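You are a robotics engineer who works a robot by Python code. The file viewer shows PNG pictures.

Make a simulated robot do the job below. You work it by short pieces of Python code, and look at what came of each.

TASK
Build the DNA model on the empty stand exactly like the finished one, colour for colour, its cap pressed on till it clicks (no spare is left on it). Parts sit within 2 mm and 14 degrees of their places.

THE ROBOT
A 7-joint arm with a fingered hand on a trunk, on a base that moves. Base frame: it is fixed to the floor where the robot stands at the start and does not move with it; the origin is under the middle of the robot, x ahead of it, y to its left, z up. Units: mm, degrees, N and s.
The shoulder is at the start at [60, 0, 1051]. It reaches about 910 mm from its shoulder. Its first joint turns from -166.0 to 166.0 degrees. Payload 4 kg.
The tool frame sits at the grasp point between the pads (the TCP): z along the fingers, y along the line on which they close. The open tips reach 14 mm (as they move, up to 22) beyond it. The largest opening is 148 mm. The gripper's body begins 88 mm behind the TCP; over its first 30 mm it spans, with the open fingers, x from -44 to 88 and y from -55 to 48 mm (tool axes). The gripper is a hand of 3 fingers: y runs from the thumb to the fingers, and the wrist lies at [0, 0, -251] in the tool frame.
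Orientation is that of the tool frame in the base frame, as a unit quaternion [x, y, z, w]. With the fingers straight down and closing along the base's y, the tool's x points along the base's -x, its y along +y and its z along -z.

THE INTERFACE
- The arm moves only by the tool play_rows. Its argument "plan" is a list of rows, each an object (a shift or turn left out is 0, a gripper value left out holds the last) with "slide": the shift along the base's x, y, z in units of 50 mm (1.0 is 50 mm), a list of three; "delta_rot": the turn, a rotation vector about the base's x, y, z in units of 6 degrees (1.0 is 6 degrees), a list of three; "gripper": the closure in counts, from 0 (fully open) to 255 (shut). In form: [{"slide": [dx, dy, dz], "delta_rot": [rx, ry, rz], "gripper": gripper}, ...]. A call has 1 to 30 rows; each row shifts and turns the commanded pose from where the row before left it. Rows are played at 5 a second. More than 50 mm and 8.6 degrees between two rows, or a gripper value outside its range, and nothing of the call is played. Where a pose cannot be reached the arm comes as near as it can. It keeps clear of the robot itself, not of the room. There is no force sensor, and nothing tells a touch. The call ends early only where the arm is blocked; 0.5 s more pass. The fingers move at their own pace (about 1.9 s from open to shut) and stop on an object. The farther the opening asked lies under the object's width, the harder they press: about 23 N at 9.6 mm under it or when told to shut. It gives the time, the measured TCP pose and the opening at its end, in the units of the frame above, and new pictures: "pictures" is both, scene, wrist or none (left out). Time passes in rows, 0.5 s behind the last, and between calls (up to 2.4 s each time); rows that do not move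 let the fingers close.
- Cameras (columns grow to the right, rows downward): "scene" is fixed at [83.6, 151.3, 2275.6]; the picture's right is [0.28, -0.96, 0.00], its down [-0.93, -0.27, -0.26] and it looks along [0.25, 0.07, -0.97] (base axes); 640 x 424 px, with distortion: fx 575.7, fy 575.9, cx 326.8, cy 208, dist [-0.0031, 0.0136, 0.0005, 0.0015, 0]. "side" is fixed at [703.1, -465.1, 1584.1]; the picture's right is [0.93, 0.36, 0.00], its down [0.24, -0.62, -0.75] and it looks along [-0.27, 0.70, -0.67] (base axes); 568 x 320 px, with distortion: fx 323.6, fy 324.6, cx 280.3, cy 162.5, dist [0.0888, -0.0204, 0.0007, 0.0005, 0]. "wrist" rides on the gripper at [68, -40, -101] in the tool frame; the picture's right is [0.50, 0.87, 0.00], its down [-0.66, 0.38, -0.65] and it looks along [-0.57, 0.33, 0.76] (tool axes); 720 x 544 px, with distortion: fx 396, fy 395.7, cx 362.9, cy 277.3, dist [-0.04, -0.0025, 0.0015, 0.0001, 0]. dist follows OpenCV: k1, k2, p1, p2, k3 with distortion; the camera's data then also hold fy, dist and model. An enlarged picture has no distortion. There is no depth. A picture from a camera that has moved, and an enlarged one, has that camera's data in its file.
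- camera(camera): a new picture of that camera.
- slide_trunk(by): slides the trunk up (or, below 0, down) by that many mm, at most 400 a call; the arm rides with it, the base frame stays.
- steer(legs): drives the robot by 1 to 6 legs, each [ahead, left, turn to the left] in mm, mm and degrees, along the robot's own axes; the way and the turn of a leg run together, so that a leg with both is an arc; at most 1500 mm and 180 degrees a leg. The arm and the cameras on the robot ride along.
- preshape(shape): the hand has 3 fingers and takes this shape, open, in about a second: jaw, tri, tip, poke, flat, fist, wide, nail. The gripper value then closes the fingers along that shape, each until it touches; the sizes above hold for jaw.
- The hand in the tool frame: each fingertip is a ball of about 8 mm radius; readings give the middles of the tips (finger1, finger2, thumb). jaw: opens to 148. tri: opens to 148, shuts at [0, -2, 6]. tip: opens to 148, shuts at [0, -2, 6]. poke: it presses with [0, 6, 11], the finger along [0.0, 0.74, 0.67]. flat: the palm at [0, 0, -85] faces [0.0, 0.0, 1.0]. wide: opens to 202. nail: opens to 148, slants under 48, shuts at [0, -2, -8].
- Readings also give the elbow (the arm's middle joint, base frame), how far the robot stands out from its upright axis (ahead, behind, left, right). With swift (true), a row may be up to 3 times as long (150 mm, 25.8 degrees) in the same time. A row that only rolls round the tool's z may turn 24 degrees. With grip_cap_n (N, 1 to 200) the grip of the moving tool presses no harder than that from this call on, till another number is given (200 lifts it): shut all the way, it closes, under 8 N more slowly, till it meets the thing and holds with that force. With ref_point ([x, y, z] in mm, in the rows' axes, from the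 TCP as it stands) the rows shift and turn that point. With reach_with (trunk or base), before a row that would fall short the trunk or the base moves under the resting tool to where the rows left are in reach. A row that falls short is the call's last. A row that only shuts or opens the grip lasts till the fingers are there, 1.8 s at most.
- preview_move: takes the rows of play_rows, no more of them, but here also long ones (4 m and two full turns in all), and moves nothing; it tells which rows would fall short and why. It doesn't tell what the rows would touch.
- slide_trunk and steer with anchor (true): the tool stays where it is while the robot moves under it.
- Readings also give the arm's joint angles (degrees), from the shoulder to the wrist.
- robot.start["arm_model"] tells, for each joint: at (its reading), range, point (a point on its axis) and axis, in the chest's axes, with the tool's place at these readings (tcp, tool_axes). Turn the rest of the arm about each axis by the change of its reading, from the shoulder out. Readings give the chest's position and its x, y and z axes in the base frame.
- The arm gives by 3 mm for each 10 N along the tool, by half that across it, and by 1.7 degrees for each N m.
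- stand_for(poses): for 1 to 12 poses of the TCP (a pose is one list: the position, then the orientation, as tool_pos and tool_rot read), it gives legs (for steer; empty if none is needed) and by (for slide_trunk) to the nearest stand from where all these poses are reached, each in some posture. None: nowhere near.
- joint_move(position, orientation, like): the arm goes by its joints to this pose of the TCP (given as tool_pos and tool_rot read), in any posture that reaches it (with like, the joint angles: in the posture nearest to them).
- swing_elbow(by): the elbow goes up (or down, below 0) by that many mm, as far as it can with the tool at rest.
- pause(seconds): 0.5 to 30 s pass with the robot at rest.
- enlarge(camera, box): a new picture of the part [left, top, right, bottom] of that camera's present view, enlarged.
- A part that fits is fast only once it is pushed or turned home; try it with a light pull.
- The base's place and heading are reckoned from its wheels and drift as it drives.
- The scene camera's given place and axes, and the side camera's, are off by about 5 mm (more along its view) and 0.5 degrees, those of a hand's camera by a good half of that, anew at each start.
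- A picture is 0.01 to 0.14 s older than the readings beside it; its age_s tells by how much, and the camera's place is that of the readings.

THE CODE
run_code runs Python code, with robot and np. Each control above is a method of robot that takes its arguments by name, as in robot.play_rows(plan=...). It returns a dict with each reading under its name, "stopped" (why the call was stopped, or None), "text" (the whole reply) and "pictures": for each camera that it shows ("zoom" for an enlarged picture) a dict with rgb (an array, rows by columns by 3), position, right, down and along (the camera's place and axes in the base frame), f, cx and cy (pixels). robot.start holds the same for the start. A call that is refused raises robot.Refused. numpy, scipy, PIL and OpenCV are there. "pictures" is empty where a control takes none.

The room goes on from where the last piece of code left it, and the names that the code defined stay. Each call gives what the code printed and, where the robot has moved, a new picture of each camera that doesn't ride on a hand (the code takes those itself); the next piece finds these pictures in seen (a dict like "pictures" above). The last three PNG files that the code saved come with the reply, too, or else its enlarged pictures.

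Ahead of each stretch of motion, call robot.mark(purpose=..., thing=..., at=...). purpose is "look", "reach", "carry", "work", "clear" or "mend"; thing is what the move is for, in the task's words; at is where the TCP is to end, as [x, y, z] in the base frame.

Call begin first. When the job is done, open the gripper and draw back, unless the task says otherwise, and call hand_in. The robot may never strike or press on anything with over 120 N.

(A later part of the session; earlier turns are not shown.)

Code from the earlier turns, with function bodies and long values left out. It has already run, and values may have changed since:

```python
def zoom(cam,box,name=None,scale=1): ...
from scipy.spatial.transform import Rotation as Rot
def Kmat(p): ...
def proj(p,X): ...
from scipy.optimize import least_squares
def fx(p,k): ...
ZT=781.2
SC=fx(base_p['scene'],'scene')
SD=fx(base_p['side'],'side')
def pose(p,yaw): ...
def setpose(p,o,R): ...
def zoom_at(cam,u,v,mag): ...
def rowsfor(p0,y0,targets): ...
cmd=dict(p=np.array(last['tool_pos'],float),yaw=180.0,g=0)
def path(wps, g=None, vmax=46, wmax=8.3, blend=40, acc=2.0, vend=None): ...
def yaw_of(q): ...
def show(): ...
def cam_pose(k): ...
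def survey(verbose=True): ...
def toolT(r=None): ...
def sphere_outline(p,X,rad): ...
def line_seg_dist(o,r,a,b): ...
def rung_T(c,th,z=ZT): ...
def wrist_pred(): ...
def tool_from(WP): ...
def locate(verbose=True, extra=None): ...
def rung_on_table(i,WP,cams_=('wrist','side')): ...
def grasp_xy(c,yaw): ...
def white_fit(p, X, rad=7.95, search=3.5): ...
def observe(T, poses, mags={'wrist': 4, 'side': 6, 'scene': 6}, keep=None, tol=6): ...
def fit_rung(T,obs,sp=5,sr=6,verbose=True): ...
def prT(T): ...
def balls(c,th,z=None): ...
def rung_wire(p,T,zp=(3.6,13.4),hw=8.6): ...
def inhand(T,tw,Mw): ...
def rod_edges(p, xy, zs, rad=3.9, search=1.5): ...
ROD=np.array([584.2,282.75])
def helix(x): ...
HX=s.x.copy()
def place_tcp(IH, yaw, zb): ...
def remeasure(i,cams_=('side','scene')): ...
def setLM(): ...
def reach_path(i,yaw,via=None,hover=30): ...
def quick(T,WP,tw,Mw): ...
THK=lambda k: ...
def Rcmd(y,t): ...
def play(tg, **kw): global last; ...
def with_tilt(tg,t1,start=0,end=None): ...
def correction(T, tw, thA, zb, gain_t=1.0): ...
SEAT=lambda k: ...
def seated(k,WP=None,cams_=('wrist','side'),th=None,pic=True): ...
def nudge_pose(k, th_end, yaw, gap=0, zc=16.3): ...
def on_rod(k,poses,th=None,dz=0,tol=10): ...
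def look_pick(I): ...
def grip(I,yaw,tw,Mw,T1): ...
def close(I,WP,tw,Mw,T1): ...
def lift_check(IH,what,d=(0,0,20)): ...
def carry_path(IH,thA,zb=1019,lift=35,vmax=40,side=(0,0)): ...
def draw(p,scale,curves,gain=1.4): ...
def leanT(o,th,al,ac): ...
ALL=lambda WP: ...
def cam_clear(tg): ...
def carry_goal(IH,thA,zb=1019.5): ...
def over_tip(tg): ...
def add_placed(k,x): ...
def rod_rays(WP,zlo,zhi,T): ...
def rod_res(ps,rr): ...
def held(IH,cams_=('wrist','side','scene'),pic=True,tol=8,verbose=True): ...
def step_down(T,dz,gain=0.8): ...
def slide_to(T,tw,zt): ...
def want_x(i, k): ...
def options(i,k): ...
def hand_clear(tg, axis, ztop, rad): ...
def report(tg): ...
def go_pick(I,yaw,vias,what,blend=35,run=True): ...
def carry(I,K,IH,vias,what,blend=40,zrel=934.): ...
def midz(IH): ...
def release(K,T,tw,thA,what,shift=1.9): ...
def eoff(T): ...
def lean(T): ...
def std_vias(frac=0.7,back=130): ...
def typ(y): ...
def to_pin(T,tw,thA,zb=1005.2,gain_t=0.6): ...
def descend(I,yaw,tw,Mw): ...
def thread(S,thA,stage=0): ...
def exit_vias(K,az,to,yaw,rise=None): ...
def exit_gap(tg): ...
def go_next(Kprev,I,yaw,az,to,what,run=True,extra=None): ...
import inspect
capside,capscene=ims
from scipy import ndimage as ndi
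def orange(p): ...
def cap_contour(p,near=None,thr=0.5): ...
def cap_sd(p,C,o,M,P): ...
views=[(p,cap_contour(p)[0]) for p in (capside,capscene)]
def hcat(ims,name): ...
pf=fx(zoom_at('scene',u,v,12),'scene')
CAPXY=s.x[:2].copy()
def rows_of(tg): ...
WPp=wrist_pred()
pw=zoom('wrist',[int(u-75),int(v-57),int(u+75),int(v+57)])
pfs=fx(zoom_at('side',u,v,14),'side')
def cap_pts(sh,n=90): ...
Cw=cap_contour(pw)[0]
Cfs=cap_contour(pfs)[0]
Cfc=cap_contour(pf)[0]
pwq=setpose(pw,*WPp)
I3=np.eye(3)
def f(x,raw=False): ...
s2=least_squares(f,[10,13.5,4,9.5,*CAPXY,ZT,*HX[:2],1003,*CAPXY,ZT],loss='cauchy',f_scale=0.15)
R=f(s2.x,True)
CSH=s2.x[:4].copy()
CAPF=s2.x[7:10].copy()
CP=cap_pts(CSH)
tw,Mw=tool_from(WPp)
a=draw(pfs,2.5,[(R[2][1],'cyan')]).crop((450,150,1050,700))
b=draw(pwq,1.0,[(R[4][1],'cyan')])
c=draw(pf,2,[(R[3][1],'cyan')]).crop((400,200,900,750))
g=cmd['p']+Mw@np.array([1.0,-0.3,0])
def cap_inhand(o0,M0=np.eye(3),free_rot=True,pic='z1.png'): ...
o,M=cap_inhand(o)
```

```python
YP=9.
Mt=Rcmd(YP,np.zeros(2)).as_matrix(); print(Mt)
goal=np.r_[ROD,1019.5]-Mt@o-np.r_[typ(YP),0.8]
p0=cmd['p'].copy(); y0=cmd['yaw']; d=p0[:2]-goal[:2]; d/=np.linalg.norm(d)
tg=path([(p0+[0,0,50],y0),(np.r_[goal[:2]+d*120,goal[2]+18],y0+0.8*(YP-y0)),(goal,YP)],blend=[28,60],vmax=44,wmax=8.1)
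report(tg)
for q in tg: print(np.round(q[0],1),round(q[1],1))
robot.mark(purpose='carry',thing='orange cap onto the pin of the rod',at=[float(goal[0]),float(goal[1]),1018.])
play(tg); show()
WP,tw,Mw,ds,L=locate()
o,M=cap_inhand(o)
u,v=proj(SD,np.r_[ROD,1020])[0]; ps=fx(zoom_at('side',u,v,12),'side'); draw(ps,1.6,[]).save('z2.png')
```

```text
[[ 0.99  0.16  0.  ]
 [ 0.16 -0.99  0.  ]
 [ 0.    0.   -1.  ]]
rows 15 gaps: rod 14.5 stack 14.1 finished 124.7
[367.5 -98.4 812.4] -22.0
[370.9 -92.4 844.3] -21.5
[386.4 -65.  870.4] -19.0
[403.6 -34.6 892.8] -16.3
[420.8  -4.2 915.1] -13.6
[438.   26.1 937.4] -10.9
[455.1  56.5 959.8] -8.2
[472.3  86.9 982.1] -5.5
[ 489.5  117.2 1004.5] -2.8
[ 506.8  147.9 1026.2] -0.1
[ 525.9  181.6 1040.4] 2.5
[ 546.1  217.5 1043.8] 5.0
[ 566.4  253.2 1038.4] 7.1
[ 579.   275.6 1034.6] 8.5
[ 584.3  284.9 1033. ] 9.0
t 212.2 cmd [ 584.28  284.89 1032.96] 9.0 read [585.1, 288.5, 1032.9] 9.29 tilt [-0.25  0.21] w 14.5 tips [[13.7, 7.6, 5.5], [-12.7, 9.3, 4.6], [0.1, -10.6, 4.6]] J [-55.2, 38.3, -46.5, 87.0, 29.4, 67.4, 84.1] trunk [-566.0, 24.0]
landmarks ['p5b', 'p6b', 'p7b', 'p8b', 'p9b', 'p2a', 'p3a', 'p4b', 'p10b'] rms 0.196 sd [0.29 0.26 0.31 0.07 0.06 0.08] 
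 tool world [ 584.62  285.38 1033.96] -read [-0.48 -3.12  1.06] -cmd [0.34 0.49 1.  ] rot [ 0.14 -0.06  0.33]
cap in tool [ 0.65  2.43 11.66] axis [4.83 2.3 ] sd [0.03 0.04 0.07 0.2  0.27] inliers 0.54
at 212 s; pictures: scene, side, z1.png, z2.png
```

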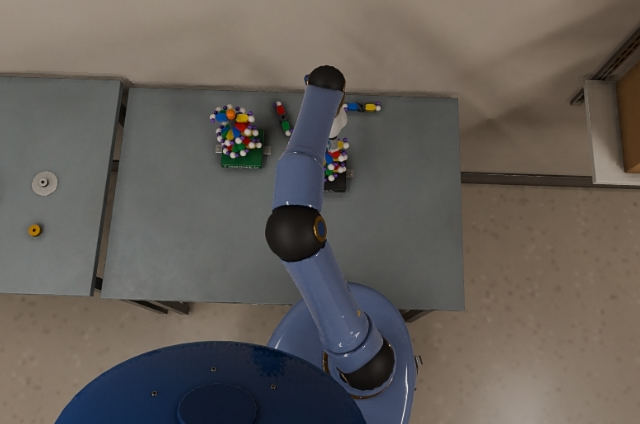

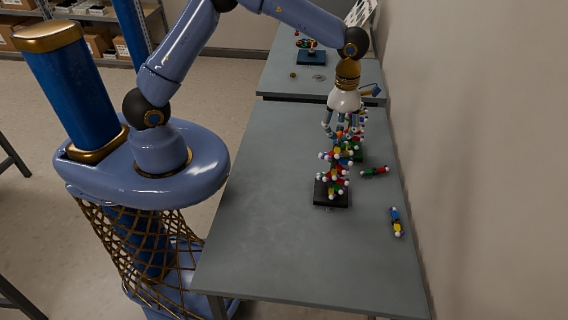

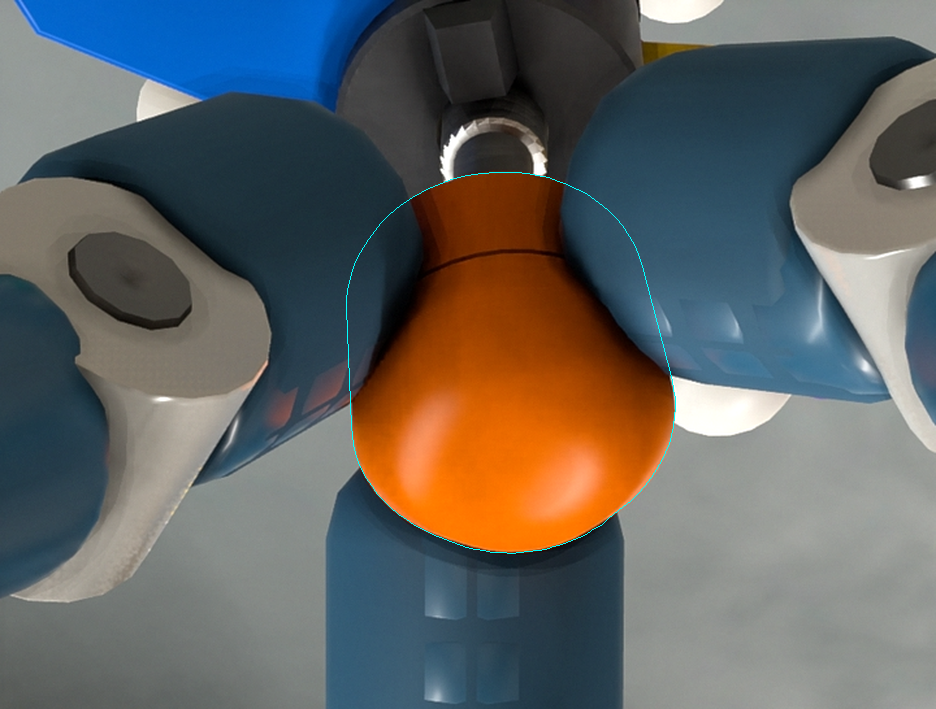

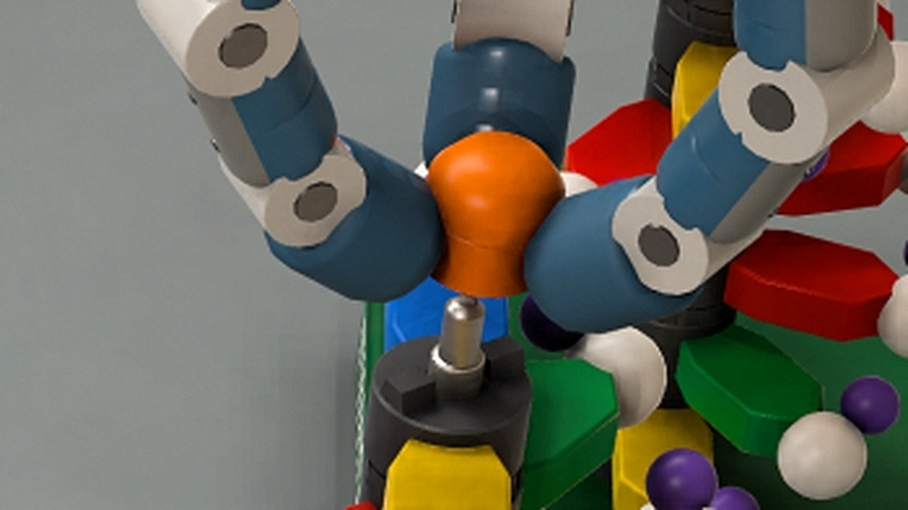

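```python
def circ(o,M,r,z,n=180):
    t=np.linspace(0,2*np.pi,n,endpoint=False); return o+np.stack([r*np.cos(t),r*np.sin(t),np.full(n,z)],1)@M.T
def seam_pts(p,o,M,zs,half=32,rng=1.6):
    # darkest thin line near the predicted seam, on the side facing the camera
    c=M.T@(np.array(p['position'])-o); a0=np.arctan2(c[1],c[0]); a=p['rgb'][...,0].astype(float); out=[]
    hp=a-ndi.median_filter(a,11)
    zz=np.arange(-rng,rng,0.03)
    for ang in a0+np.radians(np.arange(-half,half+0.1,2)):
        X=o+np.stack([np.full(len(zz),CSH[0]*np.cos(ang)),np.full(len(zz),CSH[0]*np.sin(ang)),zs+zz],1)@M.T
        uv=proj(p,X); v=ndi.map_coordinates(hp,[uv[:,1],uv[:,0]],order=1); sat=ndi.map_coordinates(orange(p)[0] if False else a-p['rgb'][...,2],[uv[:,1],uv[:,0]],order=1)
        v=ndi.gaussian_filter1d(v,1.5); j=np.argmin(v)
        if v[j]<-4 and 3<j<len(zz)-4 and np.median(sat)>25: out.append((*uv[j],zs+zz[j],np.degrees(ang-a0),v[j]))
    return np.array(out).reshape(-1,5)
for nm,p_,o_ in (('wrist table',pwq,s2.x[10:13]),('side finished',pfs,CAPF),('side table',capside,s2.x[4:7])):
    q=seam_pts(p_,o_,I3,7.5,rng=2.5); print(nm,len(q),np.round(np.percentile(q[:,2],[25,50,75]),2) if len(q) else '')
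```

```text
wrist table 21 [9.32 9.32 9.35]
side finished 29 [9.5  9.53 9.56]
side table 12 [8.16 8.27 8.43]
at 212 s; pictures: none, as the robot has not moved
```

```python
def cap_world(o_t,M_t=None,WP=None,pic='z1.png',verbose=True):
    if WP is None: WP,tw,Mw,ds,L=locate(verbose=verbose)
    tw,Mw=tool_from(WP); X=tw+Mw@o_t; M0=I3 if M_t is None else Mw@M_t
    u,v=proj(setpose(robot.camera(camera='wrist')['pictures']['wrist'],*WP),X+[0,0,5])[0]
    pw=setpose(zoom('wrist',[int(u-90),int(v-68),int(u+90),int(v+68)]),*WP)
    u,v=proj(SD,X+[0,0,3])[0]; ps=fx(zoom_at('side',u,v,14),'side')
    Cs=[cap_contour(p,near=proj(p,X+[0,0,10])[0])[0] for p in (pw,ps)]
    def pose(x): return X+x[:3], Rot.from_rotvec(np.radians([x[3],x[4],0])).as_matrix()@M0
    x=np.zeros(7); Ss=[np.zeros((0,5))]*2
    def PW(x): # the wrist camera may be a little off sideways and up
        return setpose(pw,WP[0]+x[5]*WP[1][0]+x[6]*WP[1][1],WP[1])
    def seam_res(p,S,o,M,zs):
        if len(S)==0: return np.zeros(0)
        c=proj(p,circ(o,M,CSH[0],zs,720)); d=np.linalg.norm(S[:,None,:2]-c[None],axis=2); j=d.argmin(1)
        t=c[(j+1)%720]-c[j-1]; t/=np.linalg.norm(t,axis=1)[:,None]; e=S[:,:2]-c[j]
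        return (e[:,0]*t[:,1]-e[:,1]*t[:,0])*np.linalg.norm(o-np.array(p['position']))/Kmat(p)[0,0]
    def f(x,sc):
        o,M=pose(x); r=[]
        for p,C,S,w_,zs in zip((PW(x),ps),Cs,Ss,(0.05,0.09),(9.33,9.5)):
            d=cap_sd(p,C,o,M,CP)[0]; r+=[np.where(d<0,np.tanh(d/sc)*sc,d)/w_,seam_res(p,S,o,M,zs)/w_]
        return np.r_[np.concatenate(r),x[:3]/3,x[3:5]/4,x[5:]/0.06]
    for it,sc in enumerate((0.8,0.3,0.15,0.15)):
        s=least_squares(f,x,args=(sc,),loss='cauchy',f_scale=(6,3,1.5,1.5)[it]); x=s.x; o,M=pose(x)
        if it>=1: Ss=[seam_pts(p,o,M,zs,half=26,rng=1.2) for p,zs in ((PW(x),9.33),(ps,9.5))]
    sd=np.sqrt(np.diag(np.linalg.inv(s.jac.T@s.jac))); ims=[]
    for p,C,S,zs,scl in zip((PW(x),ps),Cs,Ss,(9.33,9.5),(1.0,1.7)):
        d,h=cap_sd(p,C,o,M,CP); sr=seam_res(p,S,o,M,zs)
        if verbose: print('   outline inliers %.2f'%np.mean(np.abs(d)<0.15),'seam',len(S),'%.2f'%(np.median(np.abs(sr)) if len(S) else 0))
        cv=[(h,'cyan')]+[(proj(p,circ(np.r_[ROD,z],I3,r,0)),col) for r,z,col in ((4,1003,'yellow'),(12,998.0,'yellow'))]+[(proj(p,circ(o,M,CSH[0],zs)),'blue')]
        ims.append(draw(p,scl,cv))
    hcat(ims,pic)
    print('  cap rim',o,'off rod',o[:2]-ROD,'above seat %.2f'%(o[2]-CAPF[2]),'lean',np.degrees(M[:2,2]),'sd',sd[:5],'cam',x[5:],'\n  in tool',Mw.T@(o-tw),'tool',tw,'-cmd',tw-cmd['p'])
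    return o,M,Mw.T@(o-tw),Mw.T@M,tw
oW,MW,o,Mc,tw=cap_world(o)
```

```text
landmarks ['p5b', 'p6b', 'p7b', 'p8b', 'p9b', 'p2a', 'p3a', 'p4b', 'p10b'] rms 0.197 sd [0.29 0.26 0.31 0.07 0.06 0.08] 
 tool world [ 584.62  285.39 1033.97] -read [-0.48 -3.11  1.07] -cmd [0.35 0.5  1.  ] rot [ 0.14 -0.06  0.33]
   outline inliers 0.59 seam 24 0.02
   outline inliers 0.54 seam 14 0.35
  cap rim [ 585.44  282.91 1021.92] off rod [1.24 0.16] above seat 18.73 lean [ 3.98 -2.68] sd [0.04 0.1  0.07 0.16 0.17] cam [0.04 0.21] 
  in tool [ 0.41  2.66 12.03] tool [ 584.62  285.39 1033.97] -cmd [0.35 0.5  1.  ]
at 212 s; pictures: z1.png
```

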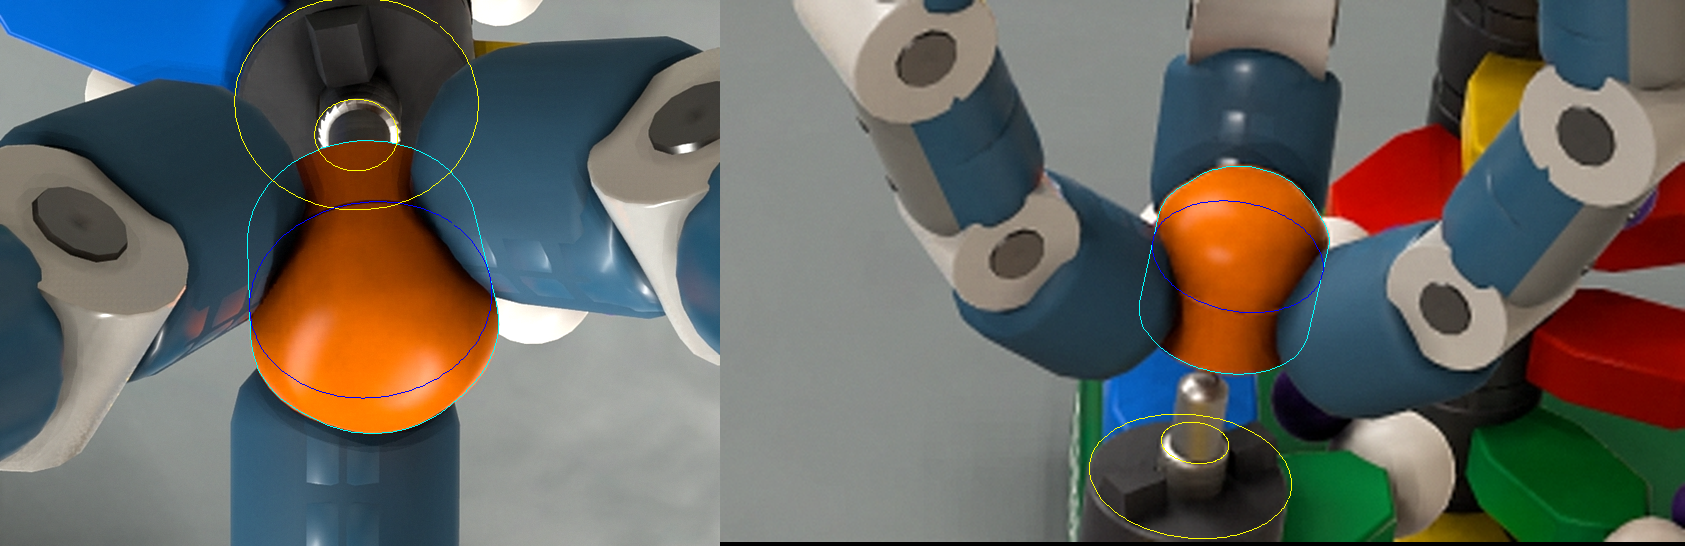

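```python
def cap_move(oW,MW,tw,z,kt=1.0,kx=1.0,mix=0.0,vmax=8):
    ax=MW[:,2]; rv=np.degrees(np.cross(ax,[0,0,1]))[:2]*kt; t=cmd['tilt']+rv
    D=(Rcmd(cmd['yaw'],t)*Rcmd(cmd['yaw'],cmd['tilt']).inv()).as_matrix()
    tgt=np.r_[oW[:2]+kx*(ROD-oW[:2]),z]; d=tgt-D@(oW-tw)-tw
    d[:2]+=mix*((tw-cmd['p'])[:2]-typ(cmd['yaw']))
    print('lean after',np.degrees((D@ax)[:2]),'shift',d,'tilt',t)
    tg=with_tilt(path([(cmd['p']+d,cmd['yaw'])],vmax=vmax,acc=0.6),t); play(tg); show()
cap_move(oW,MW,tw,1015.2,kt=0.9,mix=0.5)
oW,MW,o,Mc,tw=cap_world(o,Mc)
```

```text
lean after [ 0.4  -0.27] shift [-1.92  0.95 -6.91] tilt [-2.41 -3.58]
t 213.1 cmd [ 582.36  285.84 1026.05] 9.0 read [582.8, 287.1, 1025.1] 9.14 tilt [ 3.5  -2.14] w 14.5 tips [[13.7, 7.6, 5.5], [-12.7, 9.3, 4.6], [0.1, -10.6, 4.6]] J [-59.3, 37.5, -48.2, 90.8, 27.3, 62.0, 86.2] trunk [-566.0, 24.0]
landmarks ['p5b', 'p6b', 'p7b', 'p9b', 'p2a', 'p3a', 'p8b', 'p4b', 'p10b'] rms 0.198 sd [0.26 0.24 0.33 0.06 0.06 0.09] 
 tool world [ 582.45  284.89 1027.05] -read [-0.35 -2.21  1.95] -cmd [ 0.09 -0.96  0.99] rot [0.14 0.06 0.41]
   outline inliers 0.60 seam 22 0.02
   outline inliers 0.57 seam 15 0.05
  cap rim [ 583.8   284.42 1014.3 ] off rod [-0.4   1.67] above seat 11.11 lean [ 0.48 -0.48] sd [0.05 0.28 0.2  0.15 0.14] cam [-2.06 -1.41] 
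  in tool [ 0.57  0.12 12.82] tool [ 582.45  284.89 1027.05] -cmd [ 0.09 -0.96  0.99]
at 213 s; pictures: scene, side, z1.png
```

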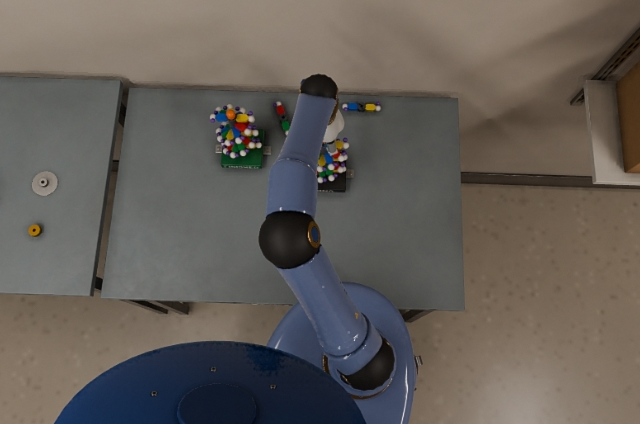

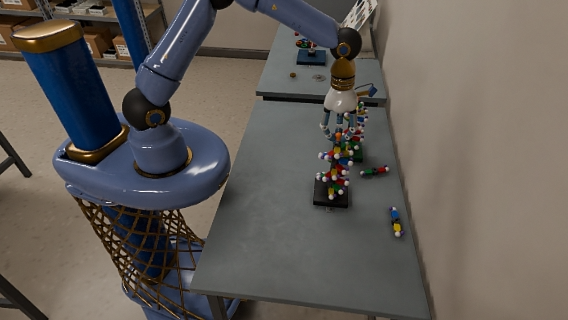

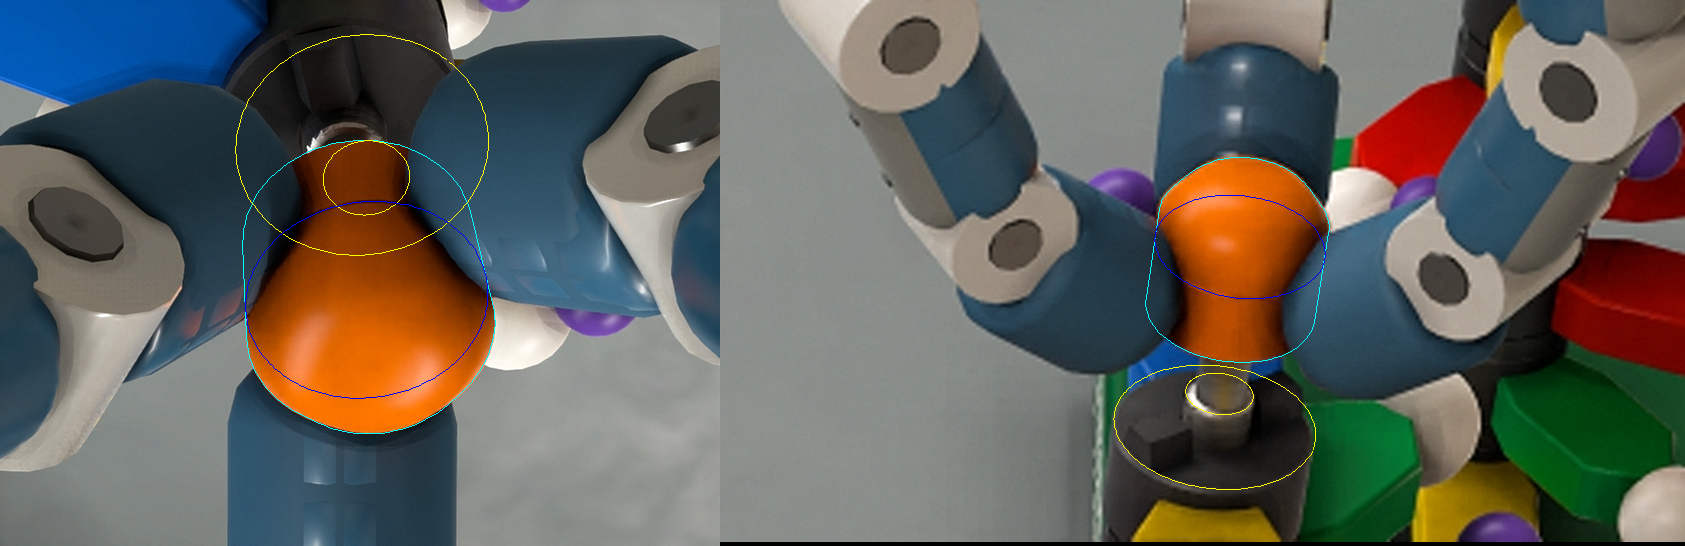

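```python
src=inspect.getsource(cap_world).replace("WP[0]+x[5]*WP[1][0]+x[6]*WP[1][1]","WP[0]+0.25*np.tanh(x[5]*4)*WP[1][0]+0.25*np.tanh(x[6]*4)*WP[1][1]")
CAPSRC=src; exec(src)
oW,MW,o,Mc,tw=cap_world(np.array([0.41,2.66,12.03]),Mc)
```

```text
landmarks ['p5b', 'p6b', 'p7b', 'p9b', 'p2a', 'p3a', 'p8b', 'p4b', 'p10b'] rms 0.200 sd [0.26 0.24 0.32 0.07 0.06 0.09] 
 tool world [ 582.43  284.91 1027.03] -read [-0.37 -2.19  1.93] -cmd [ 0.07 -0.94  0.98] rot [0.13 0.06 0.42]
   outline inliers 0.57 seam 22 0.03
   outline inliers 0.56 seam 18 0.17
  cap rim [ 584.09  282.46 1015.72] off rod [-0.11 -0.29] above seat 12.53 lean [ 0.53 -0.45] sd [0.06 0.3  0.22 0.17 0.16] cam [-0.43  0.22] 
  in tool [ 0.62  2.18 11.46] tool [ 582.43  284.91 1027.03] -cmd [ 0.07 -0.94  0.98]
at 213 s; pictures: z1.png
```

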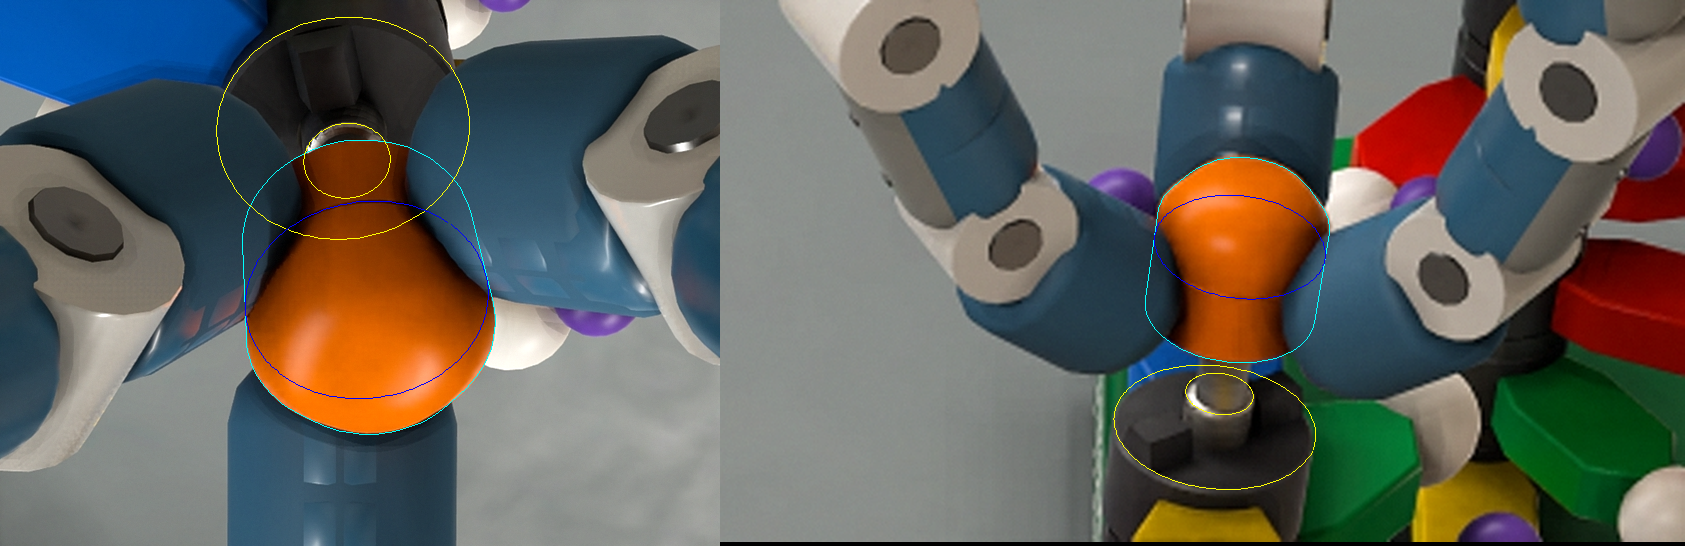

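```python
cap_move(oW,MW,tw,1007.5,kt=0.0,kx=0.5,vmax=5)
oW,MW,o,Mc,tw=cap_world(o,Mc)
```

```text
lean after [ 0.53 -0.45] shift [ 0.05  0.14 -8.22] tilt [-2.41 -3.58]
t 214.0 cmd [ 582.41  285.99 1017.83] 9.0 read [583.9, 288.1, 1017.1] 9.37 tilt [ 3.38 -2.02] w 14.2 tips [[12.9, 9.7, 6.1], [-12.7, 9.3, 4.6], [0.1, -10.6, 4.6]] J [-59.0, 38.3, -47.6, 91.2, 27.9, 60.9, 85.9] trunk [-566.0, 24.0]
landmarks ['p5b', 'p6b', 'p7b', 'p4a', 'p9b', 'p2a', 'p3a', 'p8b', 'p4b', 'p10b'] rms 0.193 sd [0.33 0.25 0.34 0.07 0.09 0.08] 
 tool world [ 582.9   285.81 1017.99] -read [-1.   -2.29  0.89] -cmd [ 0.49 -0.18  0.16] rot [ 0.02 -0.09  0.11]
   outline inliers 0.53 seam 23 0.02
   outline inliers 0.55 seam 20 0.10
  cap rim [ 584.54  283.03 1006.52] off rod [0.34 0.28] above seat 3.33 lean [0.05 0.72] sd [0.04 0.11 0.08 0.14 0.14] cam [-0.24  0.05] 
  in tool [ 0.54  2.5  11.65] tool [ 582.9   285.81 1017.99] -cmd [ 0.49 -0.18  0.16]
at 214 s; pictures: scene, side, z1.png
```

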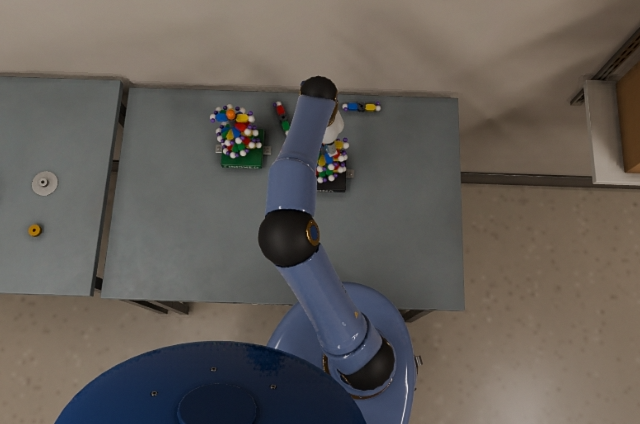

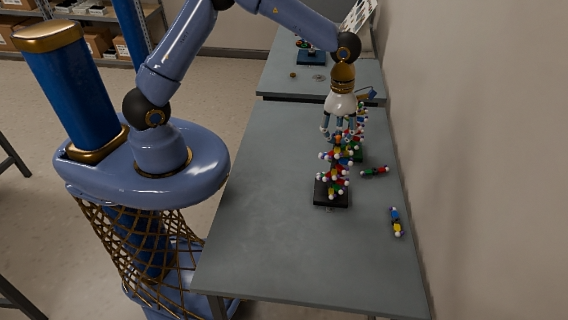

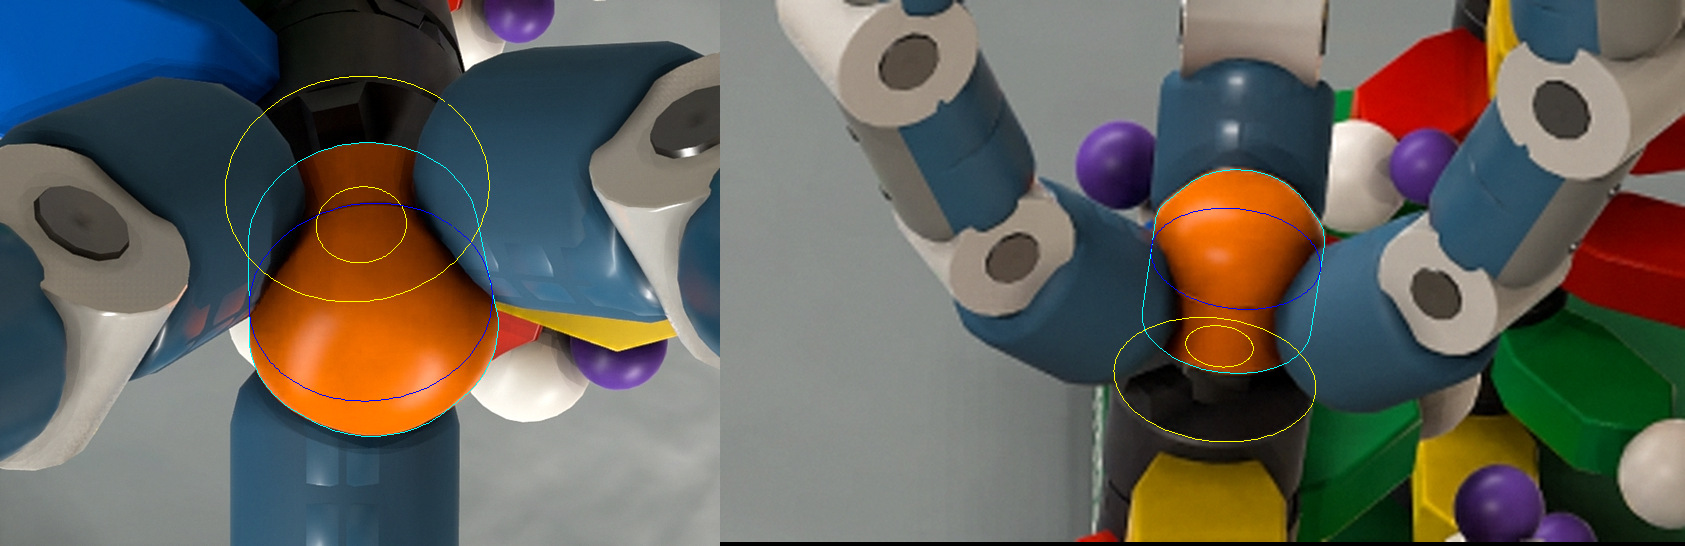

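```python
robot.mark(purpose='work',thing='press the orange cap home',at=[float(cmd['p'][0]),float(cmd['p'][1]),1010.])
PZ0=cmd['p'].copy()
play([(PZ0+[-0.1,-0.1,-dz],cmd['yaw'],None) for dz in (3,6,8.3)]); show()
oW,MW,o,Mc,tw=cap_world(o-[0,0,1.0],Mc)
```

```text
t 214.9 cmd [ 582.31  285.89 1009.53] 9.0 read [584.8, 288.8, 1013.9] 9.37 tilt [ 3.61 -2.  ] w 15.8 tips [[13.7, 9.4, 4.9], [-12.7, 9.3, 4.6], [0.1, -10.6, 4.6]] J [-58.9, 38.5, -47.3, 91.7, 28.1, 60.1, 85.7] trunk [-566.0, 24.0]
landmarks ['p5b', 'p6b', 'p7b', 'p4a', 'p9b', 'p2a', 'p3a', 'p8b', 'p4b', 'p10b'] rms 0.196 sd [0.27 0.22 0.28 0.07 0.08 0.08] 
 tool world [ 582.33  285.9  1013.62] -read [-2.47 -2.9  -0.28] -cmd [0.01 0.01 4.09] rot [ 0.03 -0.02  0.13]
   outline inliers 0.53 seam 24 0.02
   outline inliers 0.52 seam 12 0.05
  cap rim [ 584.37  282.76 1003.45] off rod [0.17 0.01] above seat 0.26 lean [-0.25 -0.66] sd [0.04 0.1  0.07 0.15 0.15] cam [-0.05  0.09] 
  in tool [ 0.91  2.98 10.38] tool [ 582.33  285.9  1013.62] -cmd [0.01 0.01 4.09]
at 215 s; pictures: scene, side, z1.png
```

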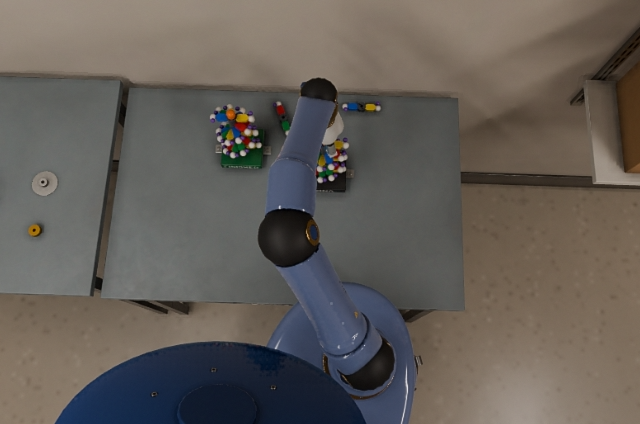

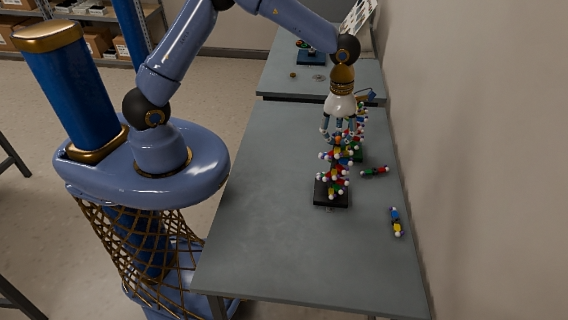

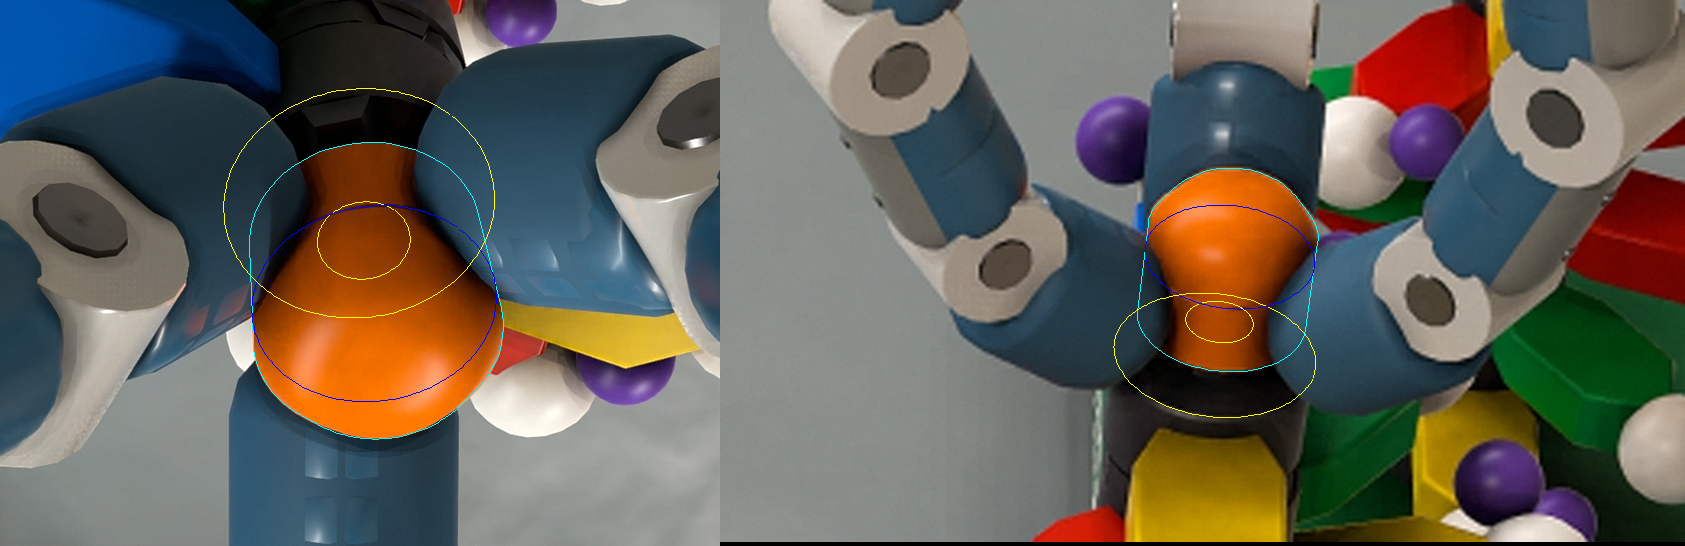

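```python
play([(PZ0+[-0.1,-0.1,-dz],cmd['yaw'],None) for dz in (10.8,13.0)]); show()
oW,MW,o,Mc,tw=cap_world(o-[0,0,1.0],Mc)
```

```text
t 215.8 cmd [ 582.31  285.89 1004.83] 9.0 read [584.2, 287.6, 1011.9] 9.26 tilt [ 3.72 -2.  ] w 16.0 tips [[13.9, 9.4, 4.2], [-13.0, 8.0, 4.1], [0.1, -10.6, 4.6]] J [-58.8, 38.6, -47.2, 91.8, 28.2, 59.7, 85.7] trunk [-566.0, 24.0]
landmarks ['p6b', 'p7b', 'p4a', 'p9b', 'p2a', 'p3a', 'p8b', 'p4b', 'p5b', 'p10b'] rms 0.179 sd [0.27 0.23 0.26 0.07 0.08 0.08] 
 tool world [ 582.46  285.68 1011.99] -read [-1.74 -1.92  0.09] -cmd [ 0.15 -0.21  7.16] rot [ 0.09 -0.02  0.21]
   outline inliers 0.53 seam 22 0.02
   outline inliers 0.56 seam 15 0.07
  cap rim [ 584.38  282.66 1003.51] off rod [ 0.18 -0.09] above seat 0.32 lean [-0.22 -0.59] sd [0.05 0.26 0.19 0.15 0.15] cam [-0.1   0.14] 
  in tool [0.9  2.92 8.69] tool [ 582.46  285.68 1011.99] -cmd [ 0.15 -0.21  7.16]
at 216 s; pictures: scene, side, z1.png
```

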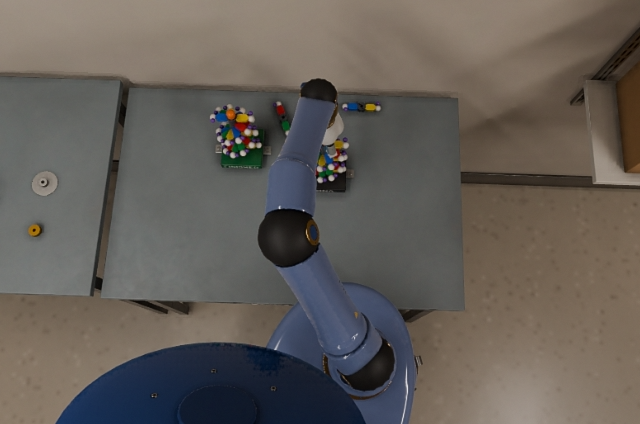

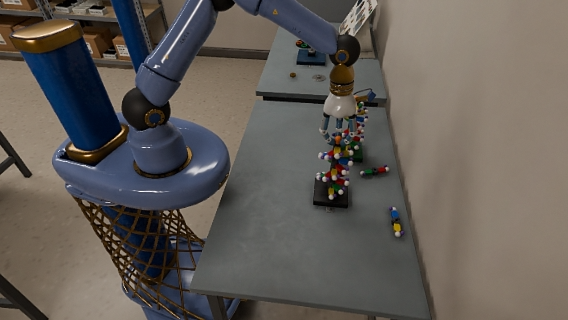

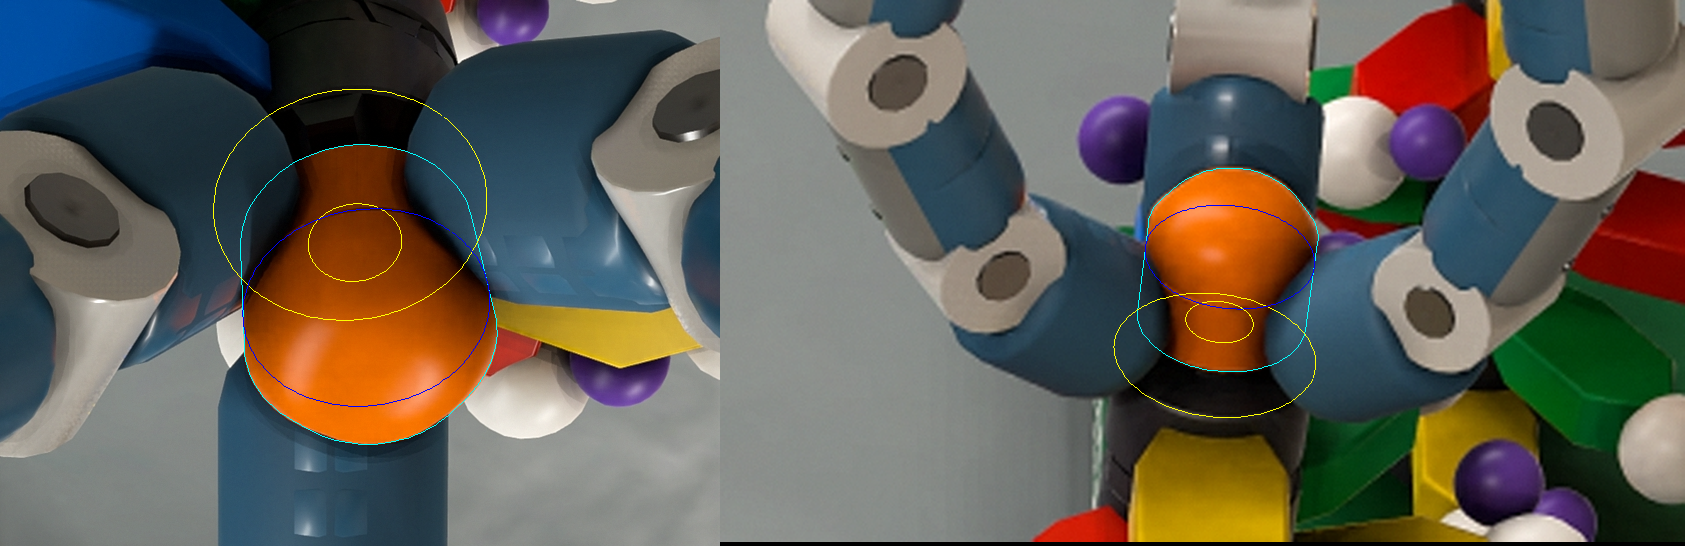

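```python
robot.mark(purpose='work',thing='light pull on the orange cap to check that it holds',at=[float(cmd['p'][0]),float(cmd['p'][1]),1017.])
pp=cmd['p'].copy()
play([(np.r_[pp[:2],z],cmd['yaw'],None) for z in (1009,1012.5,1014.8,1016.5)],grip_cap_n=3); show()
oW,MW,o,Mc,tw=cap_world(np.array([0.9,2.7,12.5]),Mc)
```

```text
t 216.9 cmd [ 582.31  285.89 1016.5 ] 9.0 read [583.1, 286.6, 1013.7] 9.25 tilt [ 3.49 -2.02] w 14.3 tips [[15.5, 9.4, 6.2], [-13.9, 9.3, 6.0], [-0.7, -12.7, 6.4]] J [-58.9, 38.3, -47.3, 91.5, 27.8, 60.6, 85.9] trunk [-566.0, 24.0]
landmarks ['p6b', 'p7b', 'p4a', 'p2a', 'p9b', 'p3a', 'p8b', 'p4b', 'p5b', 'p10b'] rms 0.184 sd [0.29 0.27 0.27 0.07 0.08 0.09] 
 tool world [ 582.44  285.7  1015.3 ] -read [-0.66 -0.9   1.6 ] -cmd [ 0.13 -0.19 -1.2 ] rot [0.02 0.04 0.2 ]
   outline inliers 0.56 seam 22 0.02
   outline inliers 0.58 seam 14 0.08
  cap rim [ 584.33  282.81 1003.42] off rod [0.13 0.06] above seat 0.23 lean [-0.07 -0.79] sd [0.04 0.09 0.07 0.14 0.13] cam [-0.16  0.04] 
  in tool [ 0.74  2.62 12.07] tool [ 582.44  285.7  1015.3 ] -cmd [ 0.13 -0.19 -1.2 ]
at 217 s; pictures: scene, side, z1.png
```

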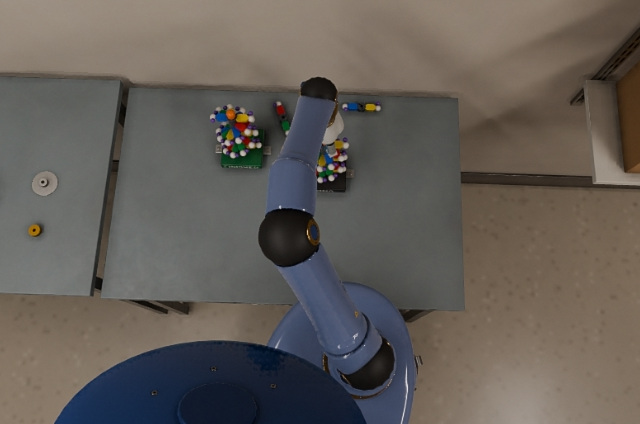

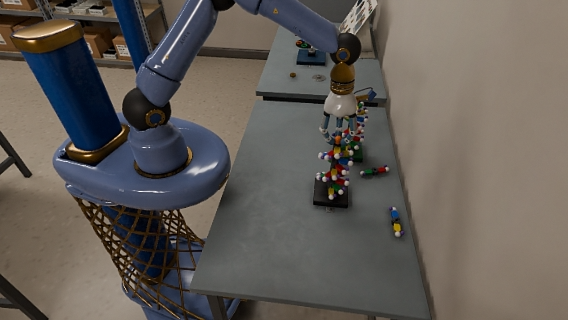

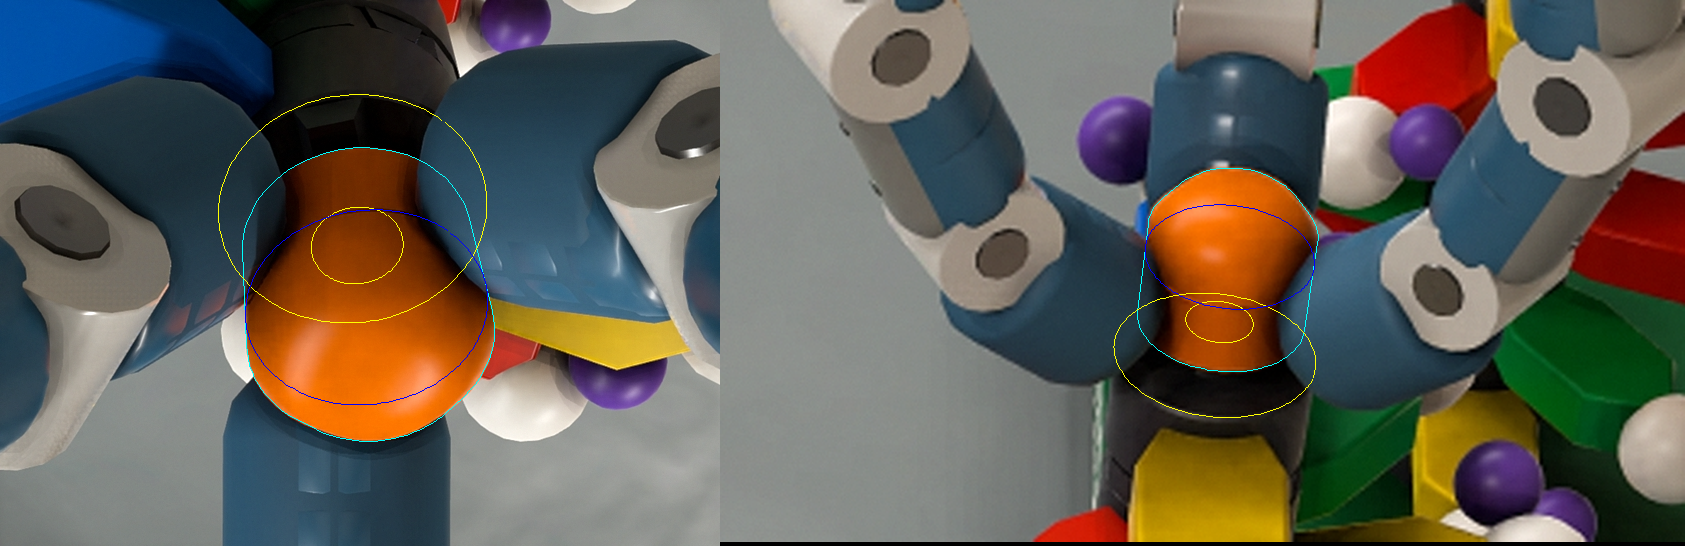

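```python
play([(np.r_[pp[:2],z],cmd['yaw'],None) for z in (1017.5,1019.2)],grip_cap_n=1.5); show()
oW,MW,o,Mc,tw=cap_world(np.array([0.8,2.7,15.]),Mc)
```

```text
t 217.8 cmd [ 582.31  285.89 1019.2 ] 9.0 read [582.5, 287.6, 1017.4] 9.25 tilt [ 3.49 -2.02] w 14.3 tips [[16.2, 9.0, 5.4], [-15.1, 9.2, 5.8], [0.3, -13.1, 6.6]] J [-58.9, 38.0, -47.5, 91.3, 27.6, 60.9, 86.1] trunk [-566.0, 24.0]
landmarks ['p6b', 'p7b', 'p4a', 'p9b', 'p2a', 'p3a', 'p8b', 'p4b', 'p5b', 'p10b', 'p9a'] rms 0.229 sd [0.24 0.22 0.23 0.06 0.07 0.08] 
 tool world [ 582.37  285.8  1018.61] -read [-0.13 -1.8   1.21] -cmd [ 0.06 -0.09 -0.59] rot [ 0.06 -0.08  0.02]
   outline inliers 0.57 seam 27 0.02
   outline inliers 0.60 seam 14 0.06
  cap rim [ 584.34  282.83 1003.37] off rod [0.14 0.08] above seat 0.19 lean [-0.23 -0.62] sd [0.03 0.07 0.05 0.12 0.12] cam [ 0.01 -0.15] 
  in tool [ 0.61  2.57 15.42] tool [ 582.37  285.8  1018.61] -cmd [ 0.06 -0.09 -0.59]
at 218 s; pictures: scene, side, z1.png
```

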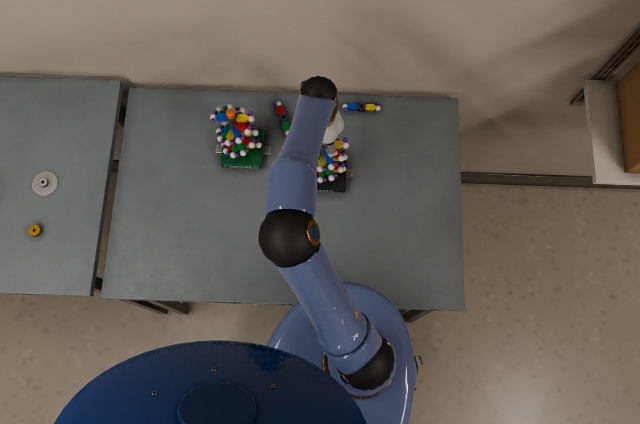

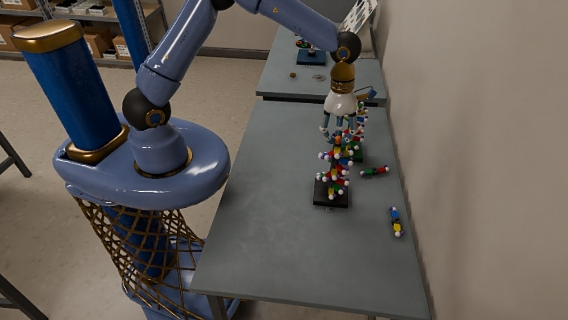

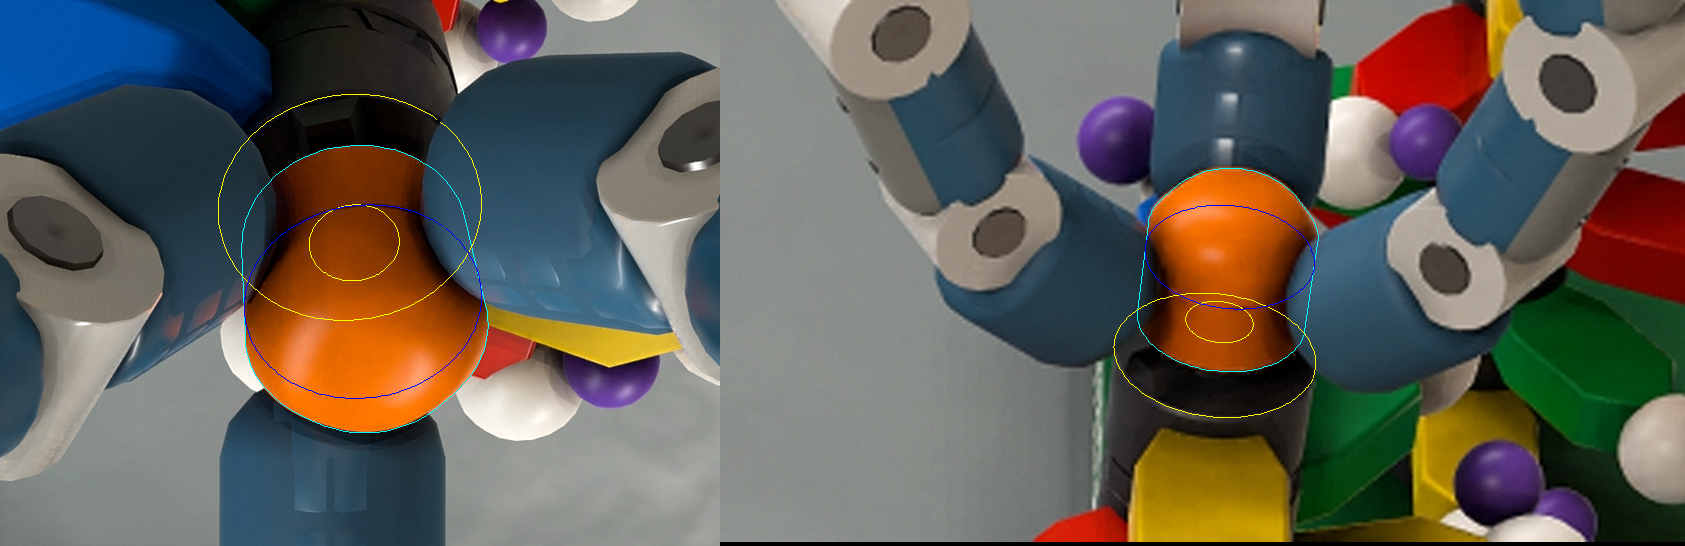

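```python
endp=np.array([470.,110.,1075.])
robot.mark(purpose='clear',thing='capped DNA model',at=[float(v) for v in endp])
p0=cmd['p'].copy(); y0=cmd['yaw']
tg=path([(p0+[0,0,52],y0),(endp,y0)],blend=22,vmax=42,acc=1.5); report(tg)
tg=[(q[0],q[1],170 if i<1 else 0) for i,q in enumerate(tg)]
tg=with_tilt([(p0,y0,170)]+tg,[0,0],start=2)
for q in tg: print(np.round(q[0],1),q[2])
play(tg,grip_cap_n=200); show()
ims=[]
for A_ in (HX[:2],ROD):
    u,v=proj(SD,np.r_[A_,905])[0]; ims.append(draw(fx(zoom('side',[int(u-50),int(v-62),int(u+50),int(v+58)]),'side'),2.4,[],gain=1.3))
hcat(ims,'z1.png')
ims=[]
for A_ in (HX[:2],ROD):
    u,v=proj(SC,np.r_[A_,905])[0]; ims.append(draw(fx(zoom('scene',[int(u-42),int(v-42),int(u+42),int(v+42)]),'scene'),1.8,[],gain=1.3))
hcat(ims,'z2.png')
```

```text
rows 8 gaps: rod 16.7 stack 0.4 finished 119.3
[ 582.3  285.9 1019.2] 170
[ 582.3  285.9 1038.4] 170
[ 574.9  274.3 1070.5] 0
[ 554.4  242.1 1072.1] 0
[ 533.7  209.8 1072.8] 0
[ 513.1  177.5 1073.5] 0
[ 492.5  145.2 1074.2] 0
[ 476.6  120.3 1074.8] 0
[ 470.  110. 1075.] 0
t 221.1 cmd [ 470.  110. 1075.] 9.0 read [469.5, 113.9, 1075.4] 8.95 tilt [0.23 0.02] w 147.9 tips [[71.1, 42.3, 6.0], [-71.0, 40.5, 5.6], [0.2, -82.1, 6.3]] J [-65.9, 5.8, -62.8, 119.1, 6.1, 58.2, 80.9] trunk [-566.0, 24.0]
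at 221 s; pictures: scene, side
```

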